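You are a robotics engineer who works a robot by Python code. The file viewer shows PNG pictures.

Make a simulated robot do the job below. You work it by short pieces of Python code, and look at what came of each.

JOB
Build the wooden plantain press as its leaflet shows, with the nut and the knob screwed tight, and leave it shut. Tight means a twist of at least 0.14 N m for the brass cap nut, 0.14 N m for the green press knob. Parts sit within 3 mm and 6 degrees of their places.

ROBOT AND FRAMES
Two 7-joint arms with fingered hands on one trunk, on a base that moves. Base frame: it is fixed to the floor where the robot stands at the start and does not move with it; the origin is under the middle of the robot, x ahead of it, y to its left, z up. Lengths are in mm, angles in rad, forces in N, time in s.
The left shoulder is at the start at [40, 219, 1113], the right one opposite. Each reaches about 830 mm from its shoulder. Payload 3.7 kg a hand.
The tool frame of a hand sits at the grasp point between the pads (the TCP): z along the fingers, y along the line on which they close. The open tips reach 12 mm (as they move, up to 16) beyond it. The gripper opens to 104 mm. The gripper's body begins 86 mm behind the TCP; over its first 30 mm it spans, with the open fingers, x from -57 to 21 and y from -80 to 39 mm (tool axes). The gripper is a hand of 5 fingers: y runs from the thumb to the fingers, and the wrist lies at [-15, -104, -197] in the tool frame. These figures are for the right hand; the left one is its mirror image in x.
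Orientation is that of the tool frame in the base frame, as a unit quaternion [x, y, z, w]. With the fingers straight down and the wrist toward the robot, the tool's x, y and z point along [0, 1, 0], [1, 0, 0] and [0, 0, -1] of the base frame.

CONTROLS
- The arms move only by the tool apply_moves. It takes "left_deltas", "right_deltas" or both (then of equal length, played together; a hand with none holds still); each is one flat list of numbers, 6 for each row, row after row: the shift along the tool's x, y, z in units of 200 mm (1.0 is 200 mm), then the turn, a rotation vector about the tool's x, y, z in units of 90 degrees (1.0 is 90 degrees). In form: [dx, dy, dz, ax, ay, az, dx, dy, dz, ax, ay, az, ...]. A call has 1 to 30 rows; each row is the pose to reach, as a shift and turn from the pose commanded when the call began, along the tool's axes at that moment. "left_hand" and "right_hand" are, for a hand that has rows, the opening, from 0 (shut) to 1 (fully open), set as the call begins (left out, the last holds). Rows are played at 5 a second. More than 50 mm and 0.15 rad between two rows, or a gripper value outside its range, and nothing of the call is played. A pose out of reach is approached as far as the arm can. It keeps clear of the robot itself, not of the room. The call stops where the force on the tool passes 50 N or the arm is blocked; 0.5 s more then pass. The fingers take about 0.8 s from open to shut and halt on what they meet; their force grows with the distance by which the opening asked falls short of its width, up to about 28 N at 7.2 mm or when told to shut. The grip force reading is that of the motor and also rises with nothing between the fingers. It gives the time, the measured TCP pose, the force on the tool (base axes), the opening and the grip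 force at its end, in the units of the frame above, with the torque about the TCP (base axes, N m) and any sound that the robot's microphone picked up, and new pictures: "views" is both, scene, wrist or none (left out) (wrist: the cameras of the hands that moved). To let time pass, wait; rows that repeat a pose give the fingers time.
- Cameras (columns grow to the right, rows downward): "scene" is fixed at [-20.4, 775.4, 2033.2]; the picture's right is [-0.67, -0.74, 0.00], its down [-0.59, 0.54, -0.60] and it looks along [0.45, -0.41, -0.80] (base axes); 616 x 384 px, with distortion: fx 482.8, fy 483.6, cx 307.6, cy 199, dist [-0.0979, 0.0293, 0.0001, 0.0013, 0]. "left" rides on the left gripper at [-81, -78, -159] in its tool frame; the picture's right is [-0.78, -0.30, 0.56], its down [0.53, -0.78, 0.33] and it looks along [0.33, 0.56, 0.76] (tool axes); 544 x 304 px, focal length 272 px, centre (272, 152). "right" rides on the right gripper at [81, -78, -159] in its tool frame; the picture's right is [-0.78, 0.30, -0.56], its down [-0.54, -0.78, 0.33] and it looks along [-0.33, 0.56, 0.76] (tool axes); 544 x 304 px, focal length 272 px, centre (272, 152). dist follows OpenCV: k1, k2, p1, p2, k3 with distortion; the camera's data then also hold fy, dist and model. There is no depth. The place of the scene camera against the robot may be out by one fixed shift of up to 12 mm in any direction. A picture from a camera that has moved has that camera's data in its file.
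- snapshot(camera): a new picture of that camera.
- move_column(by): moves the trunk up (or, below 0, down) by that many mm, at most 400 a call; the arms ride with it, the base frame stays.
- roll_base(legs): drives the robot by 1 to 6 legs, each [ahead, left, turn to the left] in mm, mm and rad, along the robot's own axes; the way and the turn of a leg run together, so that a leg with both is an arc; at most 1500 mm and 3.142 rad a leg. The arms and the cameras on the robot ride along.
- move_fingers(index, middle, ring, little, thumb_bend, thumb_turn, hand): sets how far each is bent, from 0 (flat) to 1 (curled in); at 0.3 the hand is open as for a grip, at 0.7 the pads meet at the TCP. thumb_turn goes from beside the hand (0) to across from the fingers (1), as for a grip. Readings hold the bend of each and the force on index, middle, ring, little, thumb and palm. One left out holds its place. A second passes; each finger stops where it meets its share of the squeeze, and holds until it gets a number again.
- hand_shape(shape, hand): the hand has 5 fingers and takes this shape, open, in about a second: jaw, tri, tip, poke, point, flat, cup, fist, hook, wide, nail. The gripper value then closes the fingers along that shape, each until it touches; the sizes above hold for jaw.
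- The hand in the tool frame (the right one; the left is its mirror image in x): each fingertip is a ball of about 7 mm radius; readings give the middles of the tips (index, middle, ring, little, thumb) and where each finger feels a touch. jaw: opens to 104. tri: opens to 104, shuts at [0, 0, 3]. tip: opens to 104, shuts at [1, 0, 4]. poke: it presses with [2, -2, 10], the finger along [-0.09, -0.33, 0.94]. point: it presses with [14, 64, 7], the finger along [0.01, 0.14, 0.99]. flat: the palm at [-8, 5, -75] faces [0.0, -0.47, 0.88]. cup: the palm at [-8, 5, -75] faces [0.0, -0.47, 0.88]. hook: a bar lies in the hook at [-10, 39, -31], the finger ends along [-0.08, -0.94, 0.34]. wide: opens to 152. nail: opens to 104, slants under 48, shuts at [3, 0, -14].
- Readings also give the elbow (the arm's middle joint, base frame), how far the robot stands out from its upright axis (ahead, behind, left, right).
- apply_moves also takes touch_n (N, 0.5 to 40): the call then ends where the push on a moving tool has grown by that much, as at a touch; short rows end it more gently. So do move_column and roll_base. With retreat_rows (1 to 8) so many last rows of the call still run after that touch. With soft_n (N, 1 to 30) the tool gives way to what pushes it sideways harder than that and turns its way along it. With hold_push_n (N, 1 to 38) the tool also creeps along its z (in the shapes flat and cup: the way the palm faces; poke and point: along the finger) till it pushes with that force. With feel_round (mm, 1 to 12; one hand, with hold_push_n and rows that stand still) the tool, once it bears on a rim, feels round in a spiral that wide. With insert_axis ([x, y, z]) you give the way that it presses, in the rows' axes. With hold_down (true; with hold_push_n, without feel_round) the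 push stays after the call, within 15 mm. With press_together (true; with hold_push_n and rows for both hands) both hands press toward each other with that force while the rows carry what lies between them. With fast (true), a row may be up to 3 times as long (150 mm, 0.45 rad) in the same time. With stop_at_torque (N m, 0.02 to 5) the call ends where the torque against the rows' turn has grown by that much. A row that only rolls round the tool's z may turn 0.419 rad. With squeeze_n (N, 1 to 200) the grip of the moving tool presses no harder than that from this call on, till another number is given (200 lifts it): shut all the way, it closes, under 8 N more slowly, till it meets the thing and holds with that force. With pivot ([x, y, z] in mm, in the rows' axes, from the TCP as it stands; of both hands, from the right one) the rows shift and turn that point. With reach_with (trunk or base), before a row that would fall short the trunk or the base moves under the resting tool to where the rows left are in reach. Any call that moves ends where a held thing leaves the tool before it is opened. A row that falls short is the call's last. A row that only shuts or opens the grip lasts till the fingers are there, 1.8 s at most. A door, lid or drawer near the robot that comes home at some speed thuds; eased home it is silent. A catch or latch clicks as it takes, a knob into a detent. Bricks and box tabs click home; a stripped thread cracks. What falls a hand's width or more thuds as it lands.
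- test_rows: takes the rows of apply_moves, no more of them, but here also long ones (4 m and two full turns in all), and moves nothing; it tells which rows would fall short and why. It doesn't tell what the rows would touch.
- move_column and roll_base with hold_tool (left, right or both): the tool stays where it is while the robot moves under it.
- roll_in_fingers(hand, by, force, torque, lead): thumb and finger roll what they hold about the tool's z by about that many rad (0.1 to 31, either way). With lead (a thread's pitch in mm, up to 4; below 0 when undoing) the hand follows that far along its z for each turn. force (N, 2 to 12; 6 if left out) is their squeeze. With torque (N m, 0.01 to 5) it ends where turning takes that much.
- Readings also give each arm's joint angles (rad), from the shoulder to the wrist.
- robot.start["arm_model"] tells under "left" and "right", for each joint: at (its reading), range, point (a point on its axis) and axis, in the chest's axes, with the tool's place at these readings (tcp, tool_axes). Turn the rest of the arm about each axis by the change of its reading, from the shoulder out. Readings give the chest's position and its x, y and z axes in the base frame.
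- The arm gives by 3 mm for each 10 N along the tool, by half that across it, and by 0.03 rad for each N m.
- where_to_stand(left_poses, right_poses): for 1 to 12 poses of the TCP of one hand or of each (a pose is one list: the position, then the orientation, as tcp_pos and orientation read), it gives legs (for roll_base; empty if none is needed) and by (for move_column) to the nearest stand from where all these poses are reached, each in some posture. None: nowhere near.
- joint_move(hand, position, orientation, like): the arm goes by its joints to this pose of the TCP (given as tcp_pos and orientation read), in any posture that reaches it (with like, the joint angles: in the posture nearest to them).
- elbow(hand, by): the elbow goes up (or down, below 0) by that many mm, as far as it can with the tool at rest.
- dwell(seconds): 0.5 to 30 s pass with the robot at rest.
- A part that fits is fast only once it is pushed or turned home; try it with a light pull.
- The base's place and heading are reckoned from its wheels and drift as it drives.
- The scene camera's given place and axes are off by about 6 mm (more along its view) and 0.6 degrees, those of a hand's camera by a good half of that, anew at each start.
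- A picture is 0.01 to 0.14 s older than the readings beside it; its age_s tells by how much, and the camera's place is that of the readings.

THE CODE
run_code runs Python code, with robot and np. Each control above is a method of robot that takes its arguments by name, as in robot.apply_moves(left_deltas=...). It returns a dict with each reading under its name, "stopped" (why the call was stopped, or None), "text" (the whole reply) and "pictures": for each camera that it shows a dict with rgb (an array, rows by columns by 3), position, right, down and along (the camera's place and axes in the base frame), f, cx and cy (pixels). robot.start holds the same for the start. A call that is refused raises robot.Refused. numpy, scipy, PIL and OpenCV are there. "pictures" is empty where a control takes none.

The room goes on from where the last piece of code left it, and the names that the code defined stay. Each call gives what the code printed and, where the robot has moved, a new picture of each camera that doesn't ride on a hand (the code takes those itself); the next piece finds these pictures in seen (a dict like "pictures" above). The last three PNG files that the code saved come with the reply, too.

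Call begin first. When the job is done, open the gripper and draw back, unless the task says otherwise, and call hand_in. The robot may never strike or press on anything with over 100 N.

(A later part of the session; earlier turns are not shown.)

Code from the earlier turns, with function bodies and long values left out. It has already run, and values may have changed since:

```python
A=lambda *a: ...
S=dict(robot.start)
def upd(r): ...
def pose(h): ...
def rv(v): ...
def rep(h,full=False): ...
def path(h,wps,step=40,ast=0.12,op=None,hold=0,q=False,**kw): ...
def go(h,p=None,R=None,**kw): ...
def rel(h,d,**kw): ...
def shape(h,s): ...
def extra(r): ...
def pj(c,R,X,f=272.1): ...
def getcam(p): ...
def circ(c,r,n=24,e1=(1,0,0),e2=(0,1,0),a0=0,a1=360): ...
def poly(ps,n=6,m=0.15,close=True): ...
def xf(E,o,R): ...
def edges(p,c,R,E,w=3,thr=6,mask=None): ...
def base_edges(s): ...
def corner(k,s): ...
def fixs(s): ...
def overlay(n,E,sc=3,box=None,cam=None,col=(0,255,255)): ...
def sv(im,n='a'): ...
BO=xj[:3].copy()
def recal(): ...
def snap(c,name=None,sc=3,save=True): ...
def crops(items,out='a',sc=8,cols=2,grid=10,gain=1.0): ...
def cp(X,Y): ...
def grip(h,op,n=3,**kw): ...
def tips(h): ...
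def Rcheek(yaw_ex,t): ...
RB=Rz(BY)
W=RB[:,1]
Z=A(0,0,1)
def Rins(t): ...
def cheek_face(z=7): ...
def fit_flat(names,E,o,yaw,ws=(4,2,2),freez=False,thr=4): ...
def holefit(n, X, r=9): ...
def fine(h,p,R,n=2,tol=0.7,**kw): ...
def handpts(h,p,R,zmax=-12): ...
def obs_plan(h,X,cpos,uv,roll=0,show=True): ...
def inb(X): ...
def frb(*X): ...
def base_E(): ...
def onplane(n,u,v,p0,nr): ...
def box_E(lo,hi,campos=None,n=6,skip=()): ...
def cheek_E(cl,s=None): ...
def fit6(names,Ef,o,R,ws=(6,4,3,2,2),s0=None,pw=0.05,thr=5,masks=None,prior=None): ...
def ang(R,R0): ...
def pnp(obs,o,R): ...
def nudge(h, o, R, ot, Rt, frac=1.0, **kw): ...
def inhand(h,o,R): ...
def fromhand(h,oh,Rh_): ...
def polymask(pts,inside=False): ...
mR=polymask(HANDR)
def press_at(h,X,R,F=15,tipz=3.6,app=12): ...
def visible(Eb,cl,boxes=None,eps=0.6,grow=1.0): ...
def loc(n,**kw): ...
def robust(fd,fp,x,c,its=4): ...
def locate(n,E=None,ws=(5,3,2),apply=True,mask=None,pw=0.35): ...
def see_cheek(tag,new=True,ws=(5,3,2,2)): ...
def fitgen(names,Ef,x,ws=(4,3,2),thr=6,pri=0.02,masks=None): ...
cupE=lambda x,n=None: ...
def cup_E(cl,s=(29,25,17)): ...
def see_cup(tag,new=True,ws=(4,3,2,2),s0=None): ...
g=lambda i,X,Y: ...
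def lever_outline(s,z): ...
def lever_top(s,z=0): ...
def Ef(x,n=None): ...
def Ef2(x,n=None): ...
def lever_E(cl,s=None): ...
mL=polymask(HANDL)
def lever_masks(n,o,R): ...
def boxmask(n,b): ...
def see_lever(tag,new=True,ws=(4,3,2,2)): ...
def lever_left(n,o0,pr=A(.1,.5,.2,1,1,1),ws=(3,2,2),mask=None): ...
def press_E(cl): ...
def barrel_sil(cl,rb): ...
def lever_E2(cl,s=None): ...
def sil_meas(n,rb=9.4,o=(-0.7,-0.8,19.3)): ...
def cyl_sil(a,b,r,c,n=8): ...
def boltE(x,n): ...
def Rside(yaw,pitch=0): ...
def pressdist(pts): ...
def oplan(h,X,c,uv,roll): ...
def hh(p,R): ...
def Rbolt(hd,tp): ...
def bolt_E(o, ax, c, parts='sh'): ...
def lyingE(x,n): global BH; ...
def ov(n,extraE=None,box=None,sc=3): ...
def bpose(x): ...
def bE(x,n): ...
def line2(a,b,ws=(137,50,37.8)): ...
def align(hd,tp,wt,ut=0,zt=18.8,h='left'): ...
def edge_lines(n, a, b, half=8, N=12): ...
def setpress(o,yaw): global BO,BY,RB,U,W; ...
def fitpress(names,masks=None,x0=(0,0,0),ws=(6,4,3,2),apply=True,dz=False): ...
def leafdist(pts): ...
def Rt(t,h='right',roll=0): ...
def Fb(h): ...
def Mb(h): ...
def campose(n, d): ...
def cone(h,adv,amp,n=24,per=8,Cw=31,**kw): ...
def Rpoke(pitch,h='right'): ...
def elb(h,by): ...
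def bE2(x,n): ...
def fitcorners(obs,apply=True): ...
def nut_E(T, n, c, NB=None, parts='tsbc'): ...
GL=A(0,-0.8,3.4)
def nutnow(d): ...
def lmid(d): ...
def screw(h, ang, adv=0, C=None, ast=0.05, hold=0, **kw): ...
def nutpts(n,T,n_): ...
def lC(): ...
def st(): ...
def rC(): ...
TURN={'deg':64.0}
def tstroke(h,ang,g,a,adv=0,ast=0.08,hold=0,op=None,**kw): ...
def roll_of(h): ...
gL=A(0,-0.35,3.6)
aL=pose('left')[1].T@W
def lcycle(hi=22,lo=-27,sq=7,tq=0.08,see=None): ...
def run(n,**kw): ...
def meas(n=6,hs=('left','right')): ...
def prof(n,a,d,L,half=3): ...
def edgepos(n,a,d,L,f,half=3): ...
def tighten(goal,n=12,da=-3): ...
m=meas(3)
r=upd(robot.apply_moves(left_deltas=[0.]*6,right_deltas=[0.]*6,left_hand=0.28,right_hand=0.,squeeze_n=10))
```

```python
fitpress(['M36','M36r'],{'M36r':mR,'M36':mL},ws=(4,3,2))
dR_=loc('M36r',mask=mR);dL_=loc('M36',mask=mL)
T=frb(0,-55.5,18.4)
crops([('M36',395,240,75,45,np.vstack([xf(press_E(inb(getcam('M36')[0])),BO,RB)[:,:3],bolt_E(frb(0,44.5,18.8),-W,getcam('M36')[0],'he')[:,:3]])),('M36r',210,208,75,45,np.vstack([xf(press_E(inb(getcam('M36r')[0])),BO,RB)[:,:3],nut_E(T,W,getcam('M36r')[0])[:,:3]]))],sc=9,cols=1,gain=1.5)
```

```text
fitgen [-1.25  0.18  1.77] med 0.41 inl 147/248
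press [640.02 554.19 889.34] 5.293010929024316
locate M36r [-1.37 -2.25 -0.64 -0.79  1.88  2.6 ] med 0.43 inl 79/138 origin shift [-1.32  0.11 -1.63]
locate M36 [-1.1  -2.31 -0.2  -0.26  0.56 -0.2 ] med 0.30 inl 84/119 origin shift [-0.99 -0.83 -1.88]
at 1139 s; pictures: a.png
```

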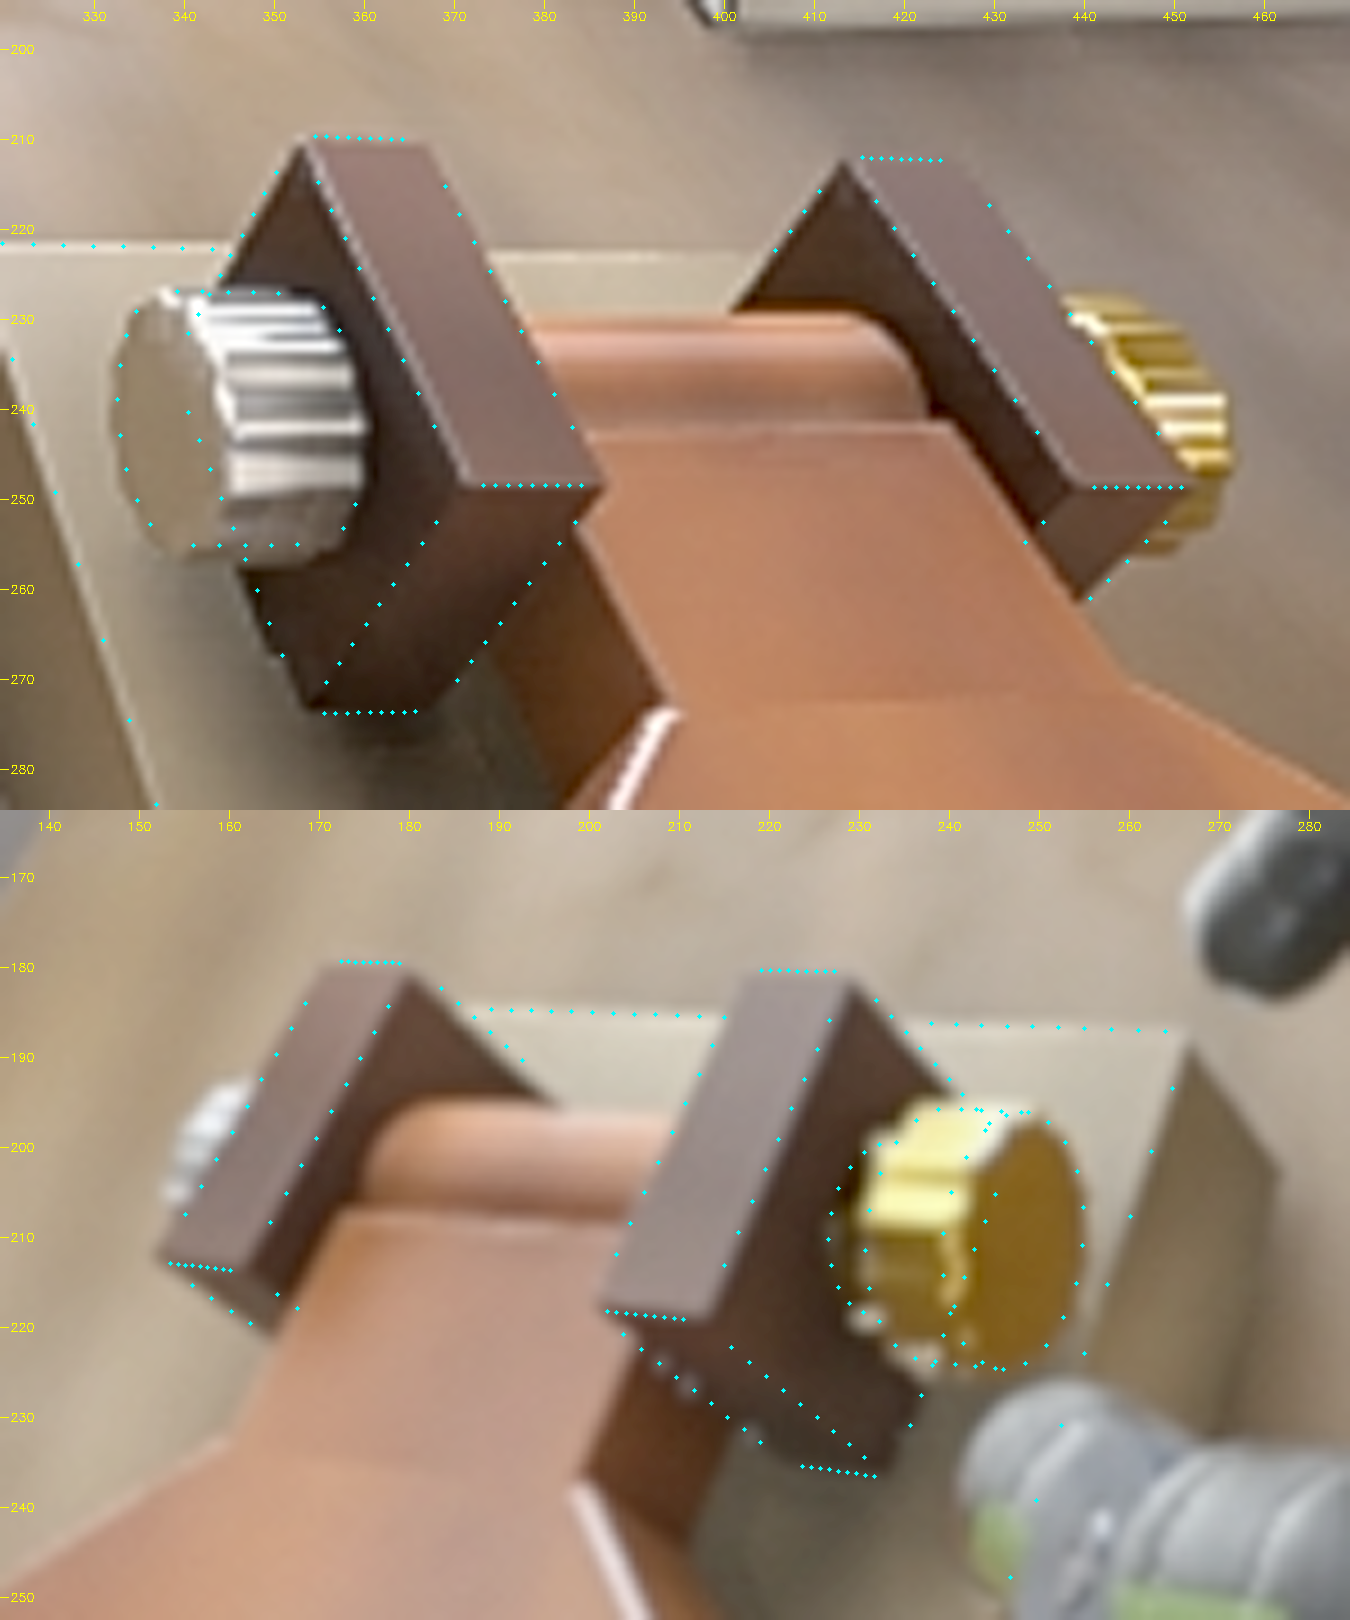

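```python
go('right',frb(-40,-140,80),Rt(60),step=15,hold=1,q=True)
Rv=Rpoke(88,'left');go('left',frb(-10,110,120),Rv,step=15,ast=0.1,hold=1,q=True)
shape('left','poke');tL=A(S['left_fingertips'][0]);print(tL)
tL=A(-3,0,3.3)
path('left',[(frb(0,40,80)-Rv@tL,Rv),(frb(0,30,55)-Rv@tL,Rv)],step=12,hold=2);rep('left',True)
snap('left','M37',save=False);snap('right','M37r',save=False)
dL_=loc('M37',mask=mL);dR_=loc('M37r',mask=mR)
t0=tips('left')[[0]]-RB@dL_;print(inb(t0))
a=pj(*getcam('M37r'),t0)[0]
crops([('M37',290,215,60,45,np.vstack([t0,frb(0,31,36.5)])),('M37r',a[0]+20,a[1]+15,60,45,np.vstack([t0,frb(0,31,36.5)]))],sc=7,cols=2,gain=1.3)
```

```text
[-2.7 -2.3  2. ]
left t=1147 p=[635.  587.4 946.5] F=[ 0.4 -0.4 -0.1] M=[-0.01 -0.02 -0.01] op=0.0 ff=0.1 [0.0, 0.0, 0.0, 0.0, 0.0, 0.0] stop=None
left t=1147 p=[635.  587.4 946.5] F=[ 0.4 -0.4 -0.1] M=[-0.01 -0.02 -0.01] op=0.0 ff=0.1 [0.0, 0.0, 0.0, 0.0, 0.0, 0.0] stop=None
  R cols [[-0.061, 0.991, -0.122], [0.94, 0.098, 0.326], [0.335, -0.095, -0.937]] 
  q [1.676, 1.056, -2.149, 2.087, 0.185, -0.733, 1.756] elb [281.3, 792.9, 1232.4] 
  tips [[-2.2, -0.3, 3.4], [9.0, -3.4, -47.9], [25.0, -7.4, -55.0], [37.2, -8.0, -61.6], [-6.3, -3.4, -40.8]]
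locate M37 [-0.07  0.32  0.33  1.46  1.26  0.2 ] med 0.39 inl 74/109 origin shift [-0.59  0.94  0.18]
locate M37r [-1.19 -1.5  -1.04 -0.82  1.27  3.17] med 0.41 inl 85/142 origin shift [-0.54  0.12 -1.64]
[[-0.59 29.98 53.97]]
at 1147 s; pictures: scene, a.png
```

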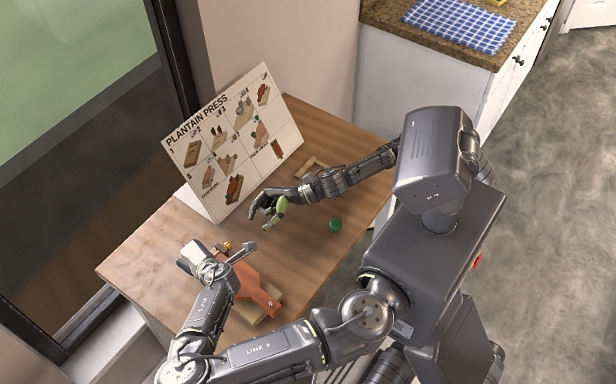

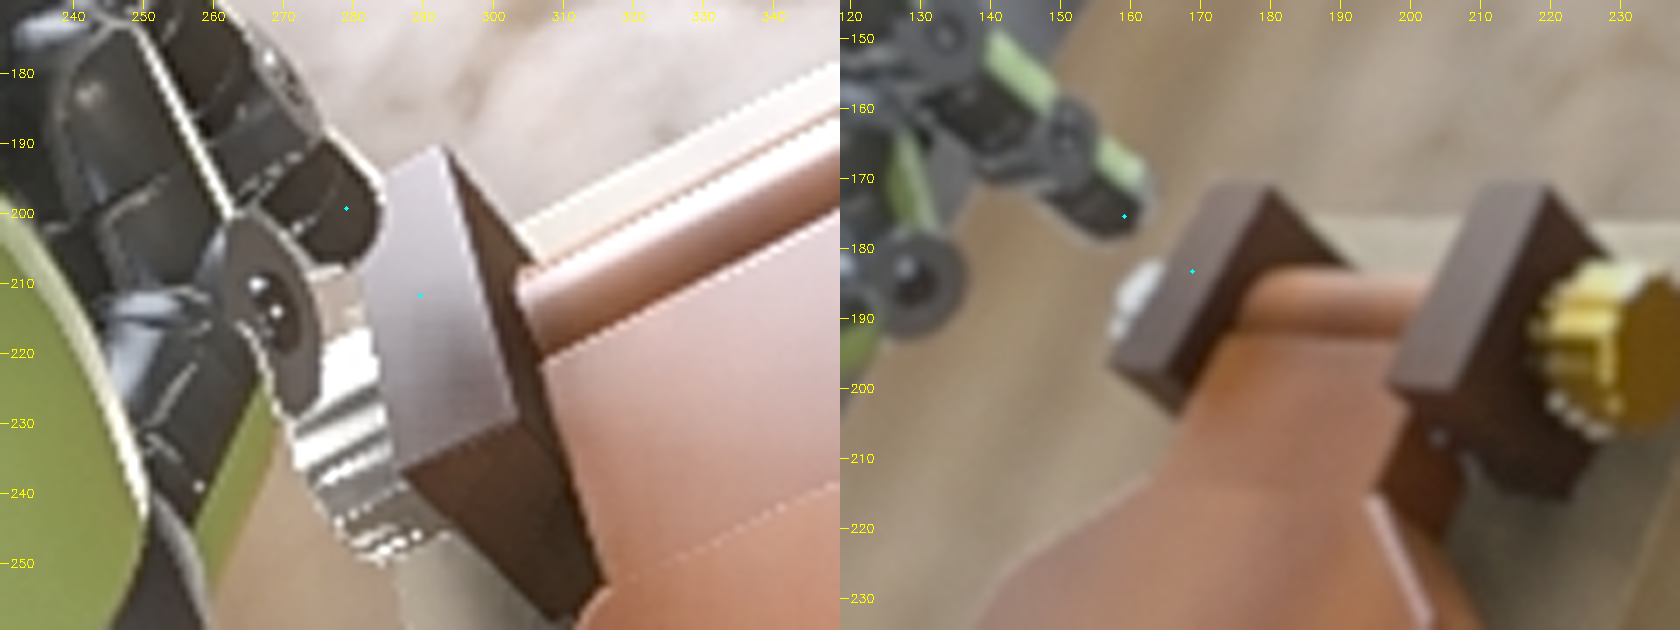

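```python
def pressdown(h,F=18,app=16):
    r=rel(h,-Z*app,step=1.5,touch_n=2.5);z0=pose(h)[0][2];heard='heard' in r['text']
    for i in range(10):
        r=rel(h,-Z*1.5,step=0.5,hold=1,q=True);heard|='heard' in r['text']
        print('  dz %.1f'%(pose(h)[0][2]-z0),Fb(h),S[h+'_fingertips'][0])
        if Fb(h)[2]>F or heard: break
    rel(h,Z*18,step=4,q=True)
rel('left',-W*0.7,q=True)
pressdown('left')
snap('left','M38',save=False)
crops([('M38',310,205,80,50)],sc=7,cols=1,gain=1.3)
```

```text
>> heard: snap
   >> stopped in row 10 (left hand): the force on the tool changed by as much as was asked; the commanded pose now lies on the row's line, as far along as the tool got
left t=1150 p=[637.  586.2 935.1] F=[0.2 0.1 0.8] M=[-0.01  0.    0.02] op=0.0 ff=0.0 [0.9, 0.1, 0.0, 0.0, 0.0, 0.1] stop=stopped in row 10 (left hand): the force on the tool changed by as much as was asked; the commanded pose now lies on the row's line, as far along as the tool got
  dz -0.9 [-0.7  0.2  3.9] [-1.7, 1.1, 3.7]
at 1153 s; pictures: scene, a.png
```

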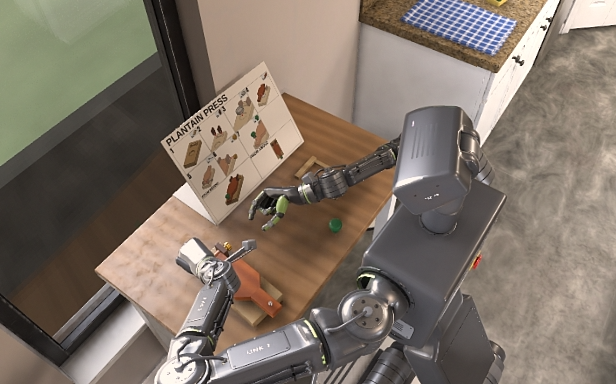

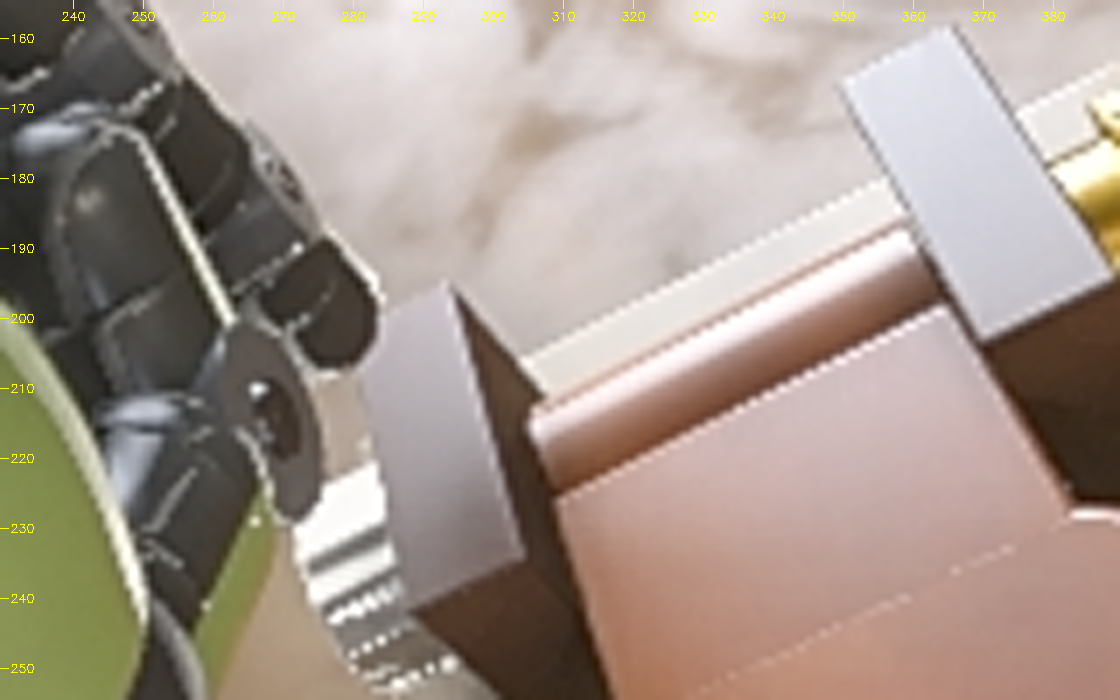

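```python
rel('left',-W*62,step=12,hold=2)
snap('left','M39',save=False);snap('right','M39r',save=False)
dL_=loc('M39',mask=mL);dR_=loc('M39r',mask=mR)
t0=tips('left')[[0]]-RB@dL_;print(inb(t0))
cur=inb(t0)[0]+A(0,1.7,0)
if np.hypot(cur[0],cur[1]+31)<5:
    rel('left',RB@A(-cur[0]*0.7,(-31-cur[1])*0.7,0),q=True)
    pressdown('left',app=20)
snap('left','M40',save=False)
crops([('M39',270,215,60,45),('M40',270,215,60,45)],sc=7,cols=2,gain=1.3)
```

```text
left t=1155 p=[642.5 523.1 951.2] F=[ 0.6 -0.4  0. ] M=[ 0.05 -0.01 -0.03] op=0.0 ff=0.1 [0.0, 0.1, 0.0, 0.0, 0.0, 0.0] stop=None
locate M39 [-0.02 -0.24 -2.35  0.48  1.   -0.14] med 0.25 inl 64/87 origin shift [ 1.48  1.51 -1.25]
locate M39r [-0.54 -0.72 -1.92 -0.02  0.79  4.01] med 0.41 inl 80/133 origin shift [-0.31  0.51 -2.45]
[[  0.31 -34.83  60.21]]
   >> heard: snap
   >> stopped in row 14 (left hand): the force on the tool changed by as much as was asked; the commanded pose now lies on the row's line, as far along as the tool got
left t=1159 p=[641.7 525.9 935.6] F=[0.6 0.  0.4] M=[ 0.01 -0.02  0.01] op=0.0 ff=0.0 [0.7, 0.0, 0.1, 0.0, 0.0, 0.0] stop=stopped in row 14 (left hand): the force on the tool changed by as much as was asked; the commanded pose now lies on the row's line, as far along as the tool got
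  dz -0.2 [-0.3  0.2  3.4] [-1.8, -0.3, 3.6]
at 1161 s; pictures: scene, a.png
```

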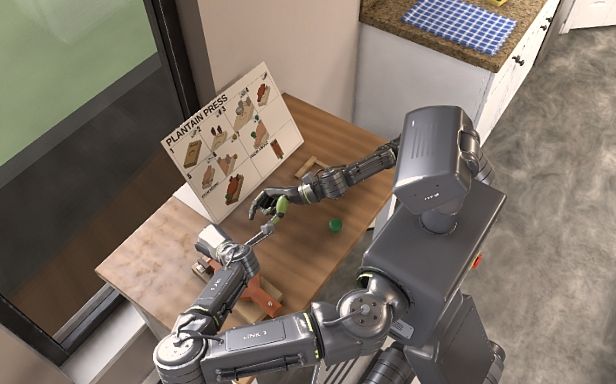

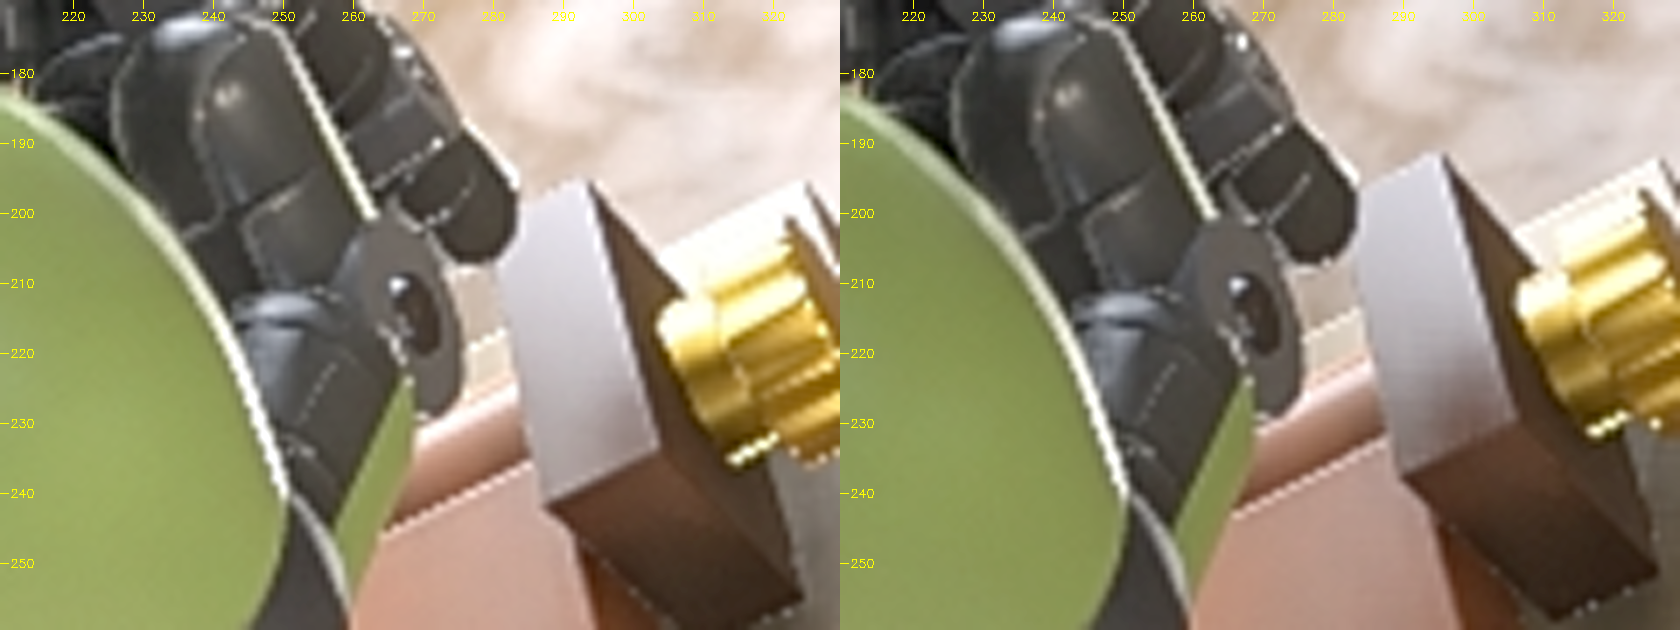

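```python
RL=Rt(15,'left')
path('left',[(frb(0,20,85),Rv),(frb(-10,110,120),RL)],step=15,ast=0.1,hold=1,q=True)
shape('left','tip');grip('left',0.31,3,squeeze_n=7)
path('left',[(frb(0,70,65)-RL@GL,RL),(frb(0,54,36)-RL@GL,RL)],step=10,hold=2,q=True)
snap('left','T1',save=False);dL_=loc('T1',mask=mL);print(lmid(dL_))
rel('left',RB@(A(0,49.5,20)-lmid(dL_)),step=1.5,hold=2,touch_n=2)
snap('left','T2',save=False);dL_=loc('T2',mask=mL);print(lmid(dL_));z2=pose('left')[0][2]
r=rel('left',-Z*14,step=0.5,touch_n=1.8)
snap('left','T3',save=False);d3=loc('T3',mask=mL);print(lmid(d3),inb(tips('left'))[[0,4]],pose('left')[0][2]-z2,S['left_finger forces'])
rel('left',Z*10.5,step=1.5,hold=2)
snap('left','T4',save=False);dL_=loc('T4',mask=mL);print(lmid(dL_))
crops([(n,285,205,50,45) for n in ('T3','T4')],sc=8,cols=2,gain=1.3)
```

```text
locate T1 [-0.25  0.2   0.07  0.83 -0.67  1.5 ] med 0.18 inl 108/146 origin shift [-0.49 -0.78 -0.1 ]
[-1.39 57.51 36.88]
left t=1174 p=[637.2 602.9 911.7] F=[ 1.   0.3 -0.8] M=[-0.02 -0.01 -0.03] op=31.0 ff=0.0 [0.0, 0.0, 0.2, 0.0, 0.1, 0.1] stop=None
locate T2 [ 0.21  0.05  1.99  0.94 -0.41  1.41] med 0.16 inl 100/124 origin shift [-1.51 -0.27  1.53]
[ 2.41 50.01 17.35]
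   >> stopped in row 24 (left hand): the force on the tool changed by as much as was asked; the commanded pose now lies on the row's line, as far along as the tool got
left t=1179 p=[636.5 603.  902.4] F=[-0.6 -0.3  1.5] M=[-0.01  0.05  0.02] op=33.9 ff=0.0 [0.0, 0.0, 0.0, 0.0, 0.9, 0.0] stop=stopped in row 24 (left hand): the force on the tool changed by as much as was asked; the commanded pose now lies on the row's line, as far along as the tool got
locate T3 [ 0.15  0.44  1.34  1.35 -0.21  0.87] med 0.16 inl 97/119 origin shift [-1.06 -0.08  1.05]
[ 0.62 50.25  8.93] [[ 22.71  48.75   9.96]
 [-23.59  48.17  10.  ]] -9.300000000000068 [0.0, 0.0, 0.0, 0.0, 0.9, 0.0]
left t=1181 p=[636.8 601.9 912.5] F=[0.  0.4 0.5] M=[ 0.    0.02 -0.02] op=34.2 ff=0.1 [0.0, 0.0, 0.1, 0.1, 0.0, 0.0] stop=None
locate T4 [-0.18  1.9   0.61  0.68 -0.26  1.13] med 0.15 inl 100/122 origin shift [ 0.73 -1.19  1.19]
[-0.03 49.8  18.43]
at 1181 s; pictures: scene, a.png
```

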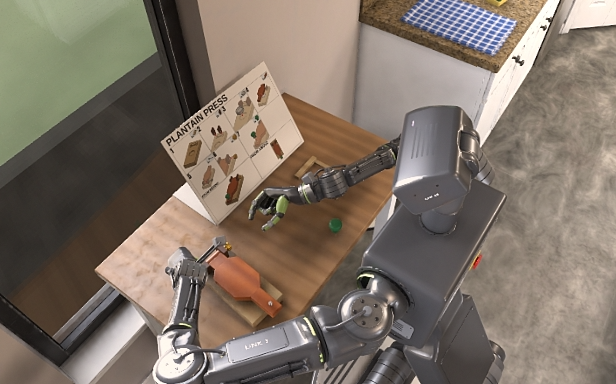

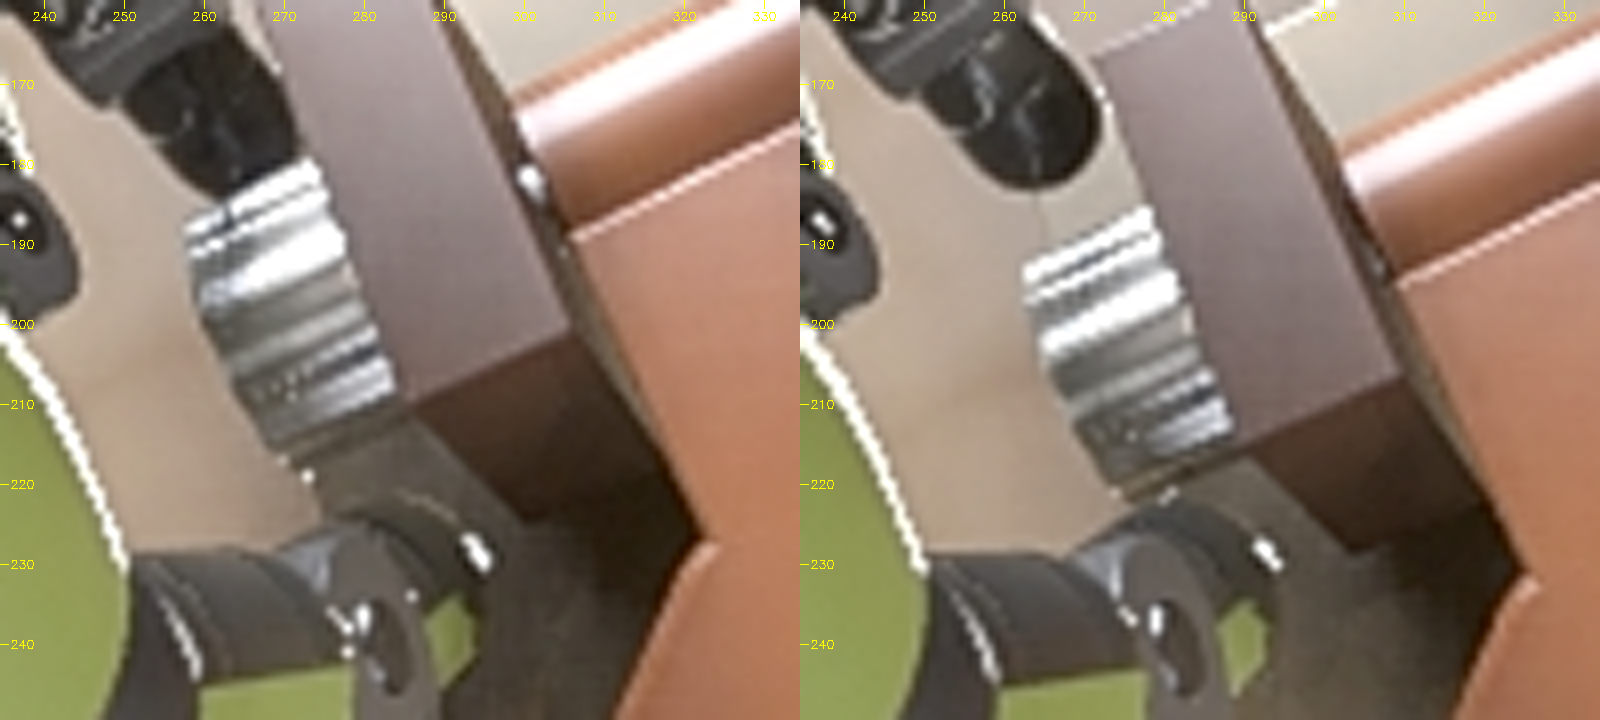

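```python
rel('left',RB@A(-1.3,-1.7,0.2),step=1,hold=1,q=True)
grip('left',0,5,squeeze_n=7);print(S['left_fingertips'][0],S['left_fingertips'][4],Fb('left'))
R6=Rt(60);GR=A(0.3,-0.8,3.6)
path('right',[(frb(-5,-90,40)-R6@GR,R6),(frb(0,-70,27)-R6@GR,R6)],step=10,hold=2);rep('right',True)
if S['right_elbow'][2]<1000: elb('right',1040-S['right_elbow'][2])
snap('right','T5r',save=False);dR_=loc('T5r',mask=mR)
def rmid(d): return (inb(tips('right'))[[0,4]]-d).mean(0)
print(rmid(dR_))
rel('right',RB@(A(0,-52,20)-rmid(dR_)),step=2,hold=2,touch_n=2)
snap('right','T6r',save=False);dR_=loc('T6r',mask=mR);snap('left','T6',save=False);dL_=loc('T6',mask=mL);print(rmid(dR_),lmid(dL_))
t0=tips('right')[[0,4]]-RB@dR_
crops([('T6r',260,205,50,45,t0),('T6',415,140,50,45,t0),('N7',260,205,50,45),('T6',285,205,50,45)],sc=8,cols=2,gain=1.3)
```

```text
[-0.3, 13.8, 3.3] [-0.4, -18.9, 3.0] [-0.3  0.5  0.8]
right t=1187 p=[645.7 482.4 918.9] F=[ 0.3 -0.7  0.2] M=[ 0.01  0.01 -0.01] op=34.8 ff=0.1 [0.0, 0.0, 0.1, 0.0, 0.1, 0.0] stop=None
right t=1187 p=[645.7 482.4 918.9] F=[ 0.3 -0.7  0.2] M=[ 0.01  0.01 -0.01] op=34.8 ff=0.1 [0.0, 0.0, 0.1, 0.0, 0.1, 0.0] stop=None
  R cols [[-0.048, 0.495, 0.868], [0.996, 0.092, 0.002], [-0.078, 0.864, -0.497]] 
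  q [0.756, 0.403, -1.258, 1.714, 0.086, -0.613, 2.066] elb [484.7, 8.3, 1008.7] 
  tips [[-0.1, 23.9, 3.8], [-9.5, -3.3, -47.2], [-25.1, -7.0, -55.6], [-35.8, -8.3, -62.0], [-0.4, -24.6, 3.2]]
locate T5r [-1.59 -0.89 -0.77 -0.99  2.27  1.69] med 0.46 inl 74/133 origin shift [ 0.03  0.24 -0.63]
[ -1.34 -69.33  28.23]
right t=1190 p=[646.2 498.6 910.3] F=[-0.1  0.4 -0.1] M=[-0.01 -0.02  0.02] op=34.8 ff=0.1 [0.0, 0.0, 0.0, 0.1, 0.0, 0.0] stop=None
locate T6r [-2.64 -1.1  -0.11 -1.11  1.4   0.97] med 0.45 inl 62/115 origin shift [ 0.27 -1.44 -1.  ]
locate T6 [ 1.25  0.13  0.85  1.46 -0.59  1.22] med 0.14 inl 92/118 origin shift [-0.89  0.83  0.81]
[  0.42 -51.57  20.01] [-1.24 45.58 20.69]
at 1190 s; pictures: scene, a.png
```

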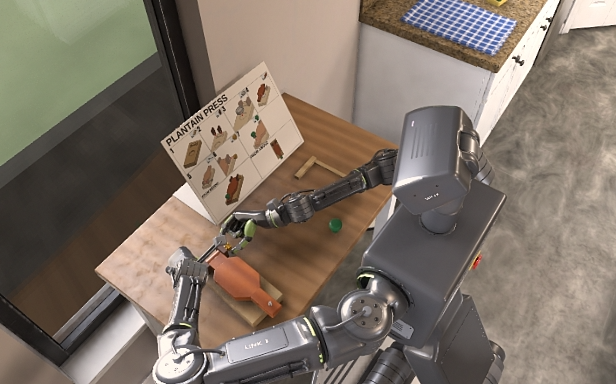

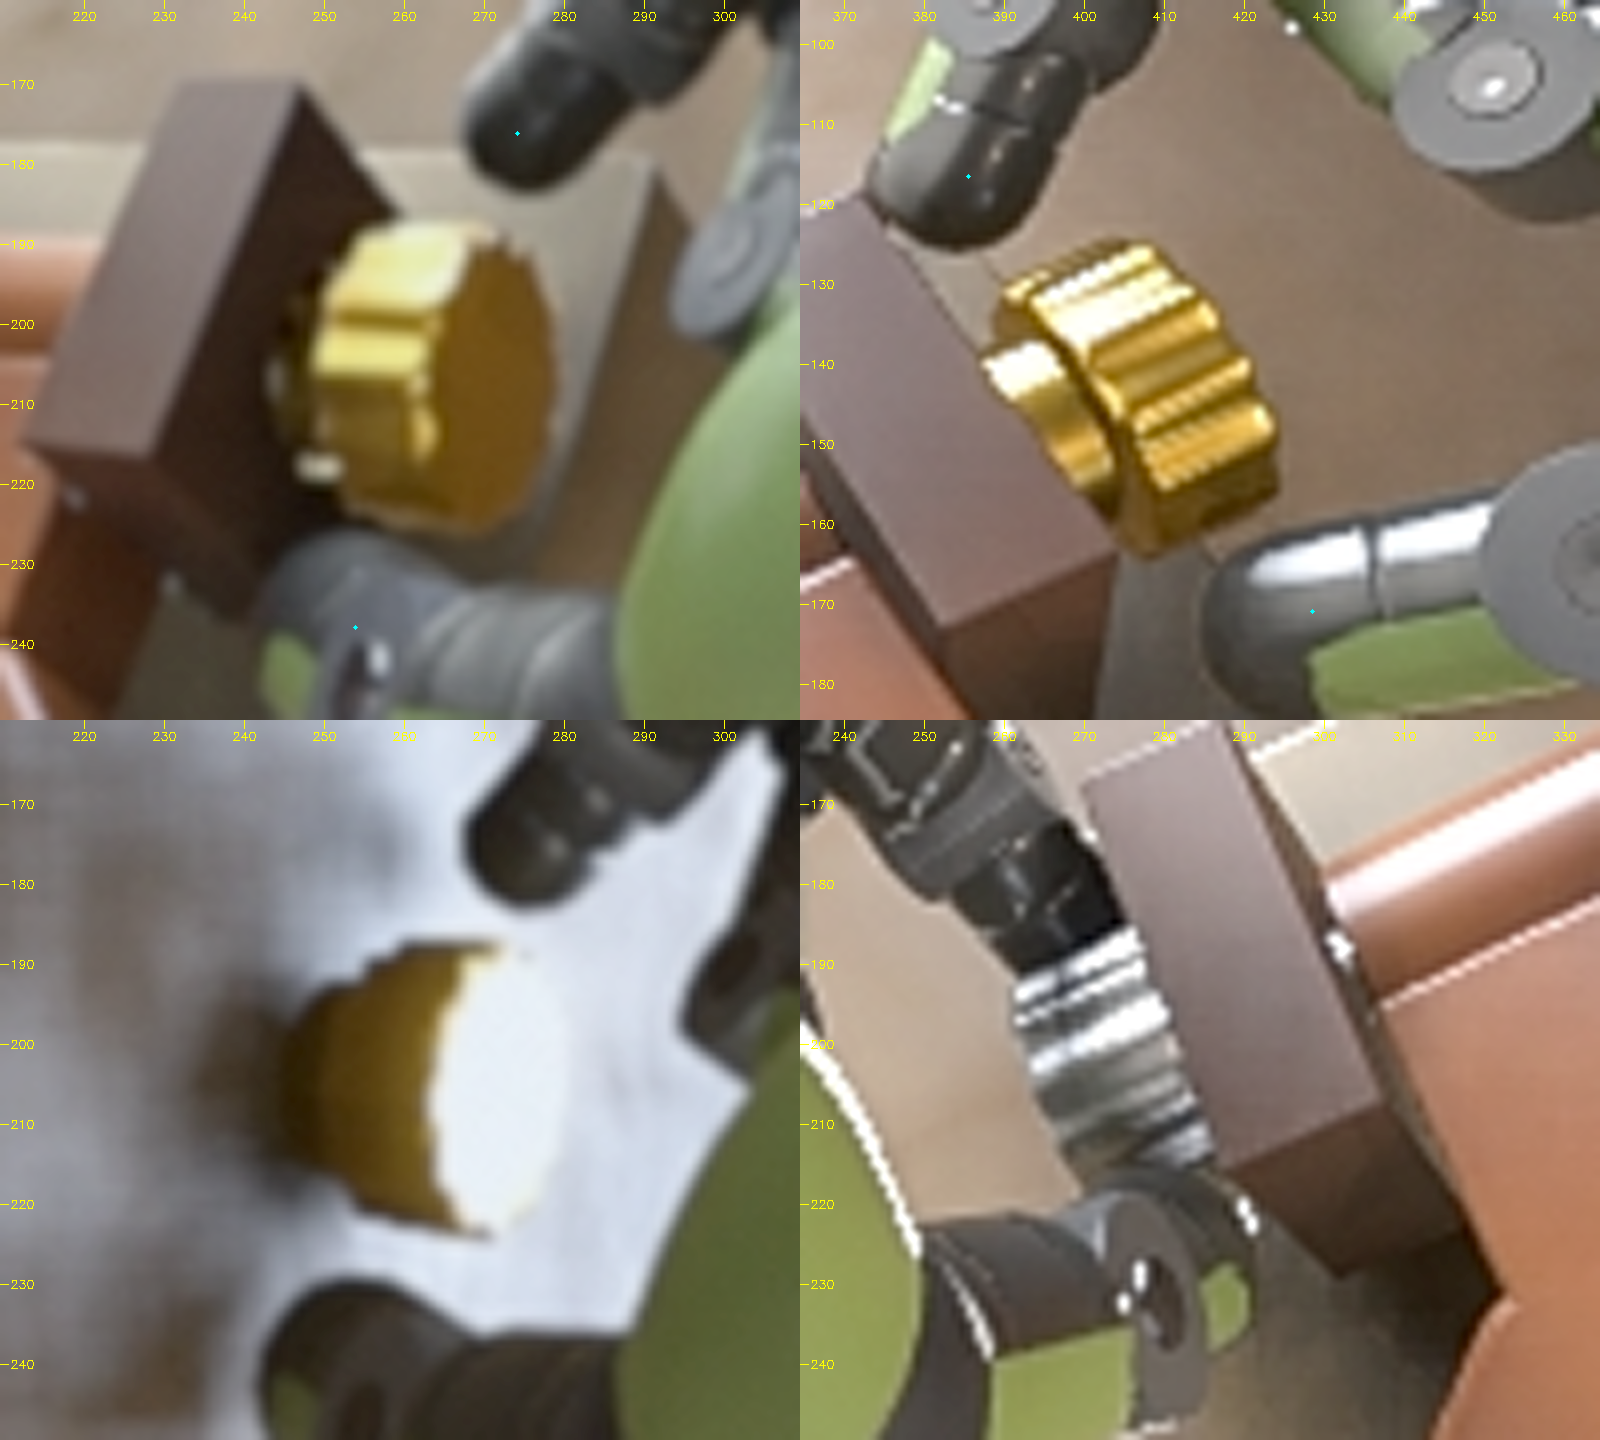

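```python
rel('right',-Z*0.5+W*0.3,q=True)
gL=A(-0.3,-2.2,3.4);aL=pose('left')[1].T@W
tstroke('left',22,gL,aL,ast=0.07,hold=2);st()
grip('right',0,5,squeeze_n=7);m0=meas(4);print(m0);st()
snap('left','T7',save=False);snap('right','T7r',save=False)
r=upd(robot.apply_moves(left_deltas=[0.]*6,right_deltas=[0.]*6,left_hand=0.,right_hand=0.,squeeze_n=16));extra(r);st()
if min(Fb('left')[2],Fb('right')[2])>-2.2:
    r,a=tstroke('left',-24,gL,aL,ast=0.07,stop_at_torque=0.23);print(a,S['time']);st()
    snap('left','T8',save=False);snap('right','T8r',save=False)
    if not r['stopped'] and min(Fb('left')[2],Fb('right')[2])>-3 and (Mb('left')[1]-Mb('right')[1])/2<0.2:
        r,a=tstroke('left',-18,gL,aL,ast=0.07,stop_at_torque=0.14);print(a,S['time']);st()
    snap('left','T9',save=False);snap('right','T9r',save=False)
    upd(robot.dwell(seconds=0.5));st()
r=upd(robot.apply_moves(left_deltas=[0.]*6,right_deltas=[0.]*6,left_hand=0.29,right_hand=0.31,squeeze_n=7));extra(r);st()
crops([(n,278,203,28,26) for n in ('T7','T8','T9')]+[(n,260,205,28,26) for n in ('T7r','T8r','T9r')],sc=9,cols=3,gain=1.2,grid=5)
```

```text
L F [1.8 0.5 0.5] M [-0.   -0.03  0.  ] [-0.3, 13.8, 3.3] [-0.4, -18.9, 3.0] 6.9 
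  R F [-0.4 -0.1  0. ] M [-0.01  0.   -0.03] [-0.1, 23.9, 3.8] [-0.4, -24.6, 3.2] 0.0
{'left': array([1.46, 0.09, 1.1 , 0.  , 0.  , 0.04]), 'right': array([-2.41,  0.27,  0.68, -0.01,  0.  ,  0.  ])}
  L F [ 1.8 -0.6  0.2] M [ 0.03 -0.    0.04] [-0.3, 13.8, 3.3] [-0.4, -18.9, 3.0] 6.6 
  R F [-1.9  0.7  0. ] M [0.01 0.04 0.01] [0.6, 15.8, 3.9] [0.9, -17.4, 3.1] 5.4
  L F [0.9 0.5 1.5] M [ 0.04 -0.06  0.11] [-1.2, 13.9, 4.2] [0.3, -17.8, 2.2] 15.3 
  R F [-1.2 -1.1  0.8] M [-0.01  0.05 -0.04] [3.6, 14.8, 4.6] [1.9, -17.5, 3.0] 13.7
-23.37876963744141 1198.4
  L F [-0.6 -0.6  1. ] M [ 0.01  0.12 -0.01] [-1.1, 14.7, 5.3] [0.6, -16.9, 1.8] 15.5 
  R F [-0.1  0.   2. ] M [-0.01 -0.1  -0.04] [1.0, 14.8, 4.3] [-2.2, -17.5, 2.8] 16.1
-18.318187228291922 1200.1
  L F [-1.6 -0.4  4.7] M [-0.01  0.13 -0.01] [-1.1, 13.8, 3.6] [0.5, -16.1, 1.8] 13.8 
  R F [-0.9 -0.1  0.1] M [ 0.   -0.08  0.01] [2.1, 16.4, 4.1] [-0.1, -16.0, 2.4] 14.9
  L F [-1.7  0.3  4.5] M [-0.02  0.13  0.  ] [-1.1, 13.8, 3.6] [0.5, -16.1, 1.8] 13.7 
  R F [-0.8 -1.1 -0.9] M [-0.01 -0.09  0.01] [2.1, 16.4, 4.1] [-0.1, -16.0, 2.4] 14.9
  L F [0.2 0.3 0.4] M [-0.01 -0.04  0.02] [-0.2, 23.0, 3.9] [-0.2, -23.2, 3.4] 0.0 
  R F [ 0.2 -0.2 -0.2] M [ 0.01 -0.01  0.01] [-0.3, 23.4, 4.0] [-0.9, -23.9, 3.7] 0.0
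at 1203 s; pictures: scene, a.png
```

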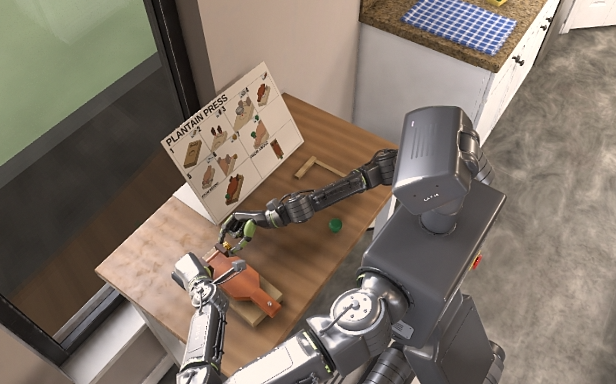

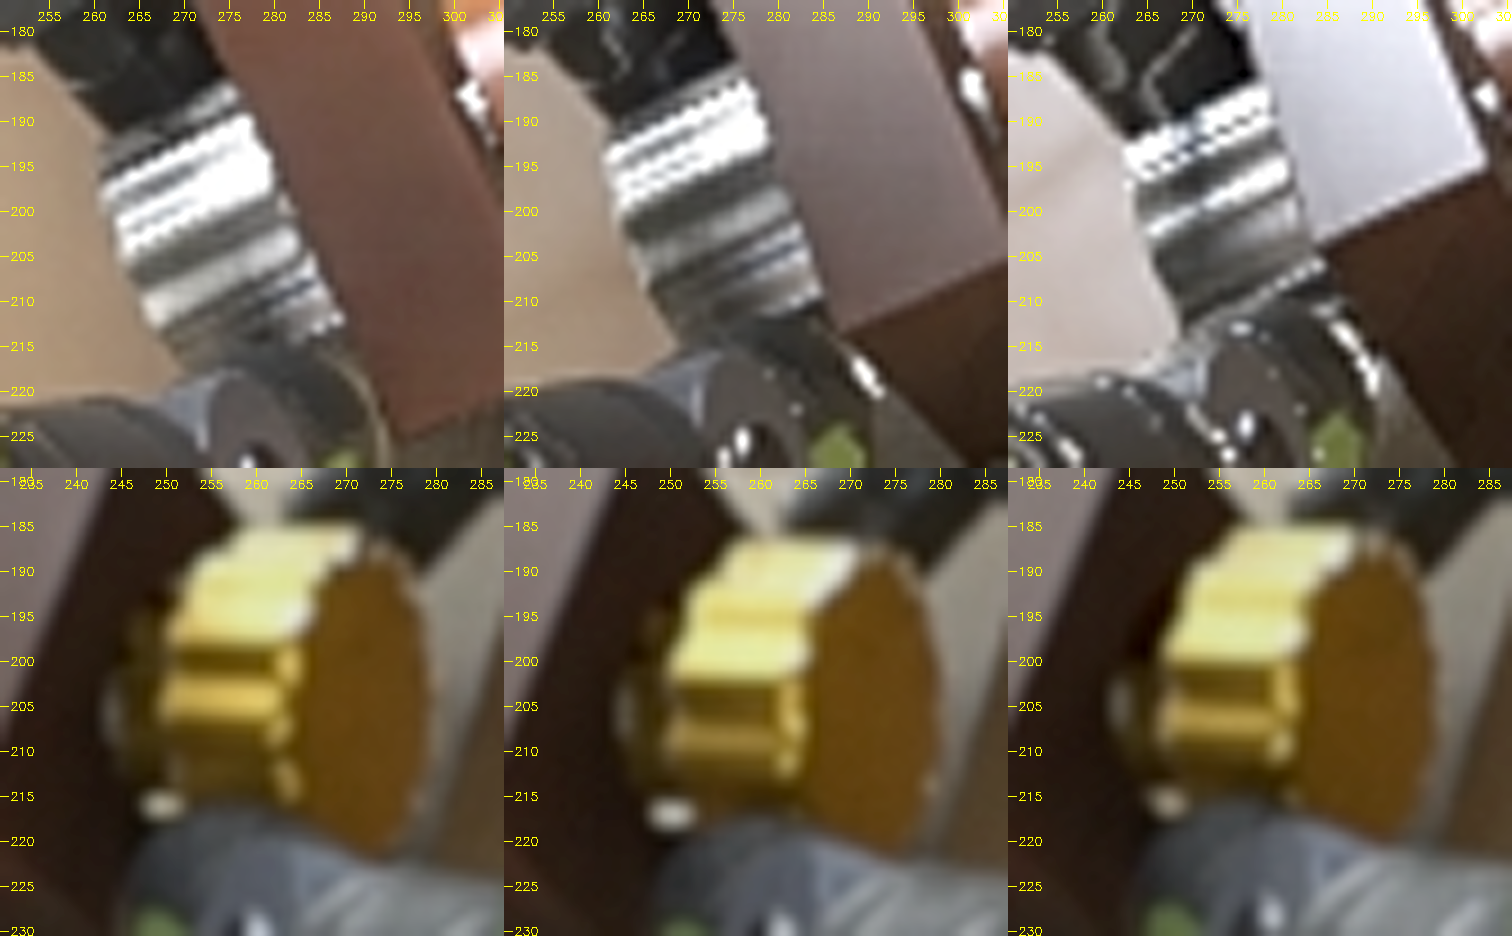

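```python
def rows_t(ang,g,a,n):
    out=[]
    for i in range(1,n+1):
        w=a*np.radians(ang)*i/n;out.append(np.r_[(g-rv(w)@g)/200,w/(np.pi/2)])
    return [float(x) for x in np.concatenate(out)]
def both(al,ar,n,**kw):
    r=upd(robot.apply_moves(left_deltas=rows_t(al,gL,aL,n),right_deltas=rows_t(ar,gR,aR,n),**kw));extra(r);return r
def spacing(h): return np.linalg.norm(A(S[h+'_fingertips'][0])-A(S[h+'_fingertips'][4]))
tstroke('left',-roll_of('left'),gL,aL,ast=0.12,hold=1)
vals=[]
for i in range(3):
    upd(robot.dwell(seconds=0.5));snap('left','T10',save=False);dL_=loc('T10',mask=mL);vals.append(lmid(dL_))
print(np.mean(vals,0),roll_of('left'),roll_of('right'))
snap('right','T10r',save=False);dR_=loc('T10r',mask=mR);print(rmid(dR_))
crops([('T4',285,205,40,36),('T10',285,205,40,36),('T6r',260,205,40,36),('T10r',260,205,40,36)],sc=9,cols=2,gain=1.3,grid=5)
```

```text
locate T10 [ 1.05  0.7   0.19  1.57 -0.11  1.  ] med 0.16 inl 97/120 origin shift [-0.08  0.85  0.48]
locate T10 [ 1.12  0.58  0.13  1.46 -0.24  1.24] med 0.14 inl 99/120 origin shift [-0.07  0.82  0.43]
locate T10 [ 1.17  0.59  0.13  1.42 -0.37  1.21] med 0.14 inl 97/120 origin shift [-0.06  0.77  0.44]
[-0.09 45.28 20.3 ] -0.10062529555477208 -0.06985664919002278
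locate T10r [-2.64 -1.32  1.04 -0.96  1.28  0.93] med 0.39 inl 68/111 origin shift [-0.61 -2.09 -0.47]
[  0.92 -49.34  18.3 ]
at 1205 s; pictures: scene, a.png
```

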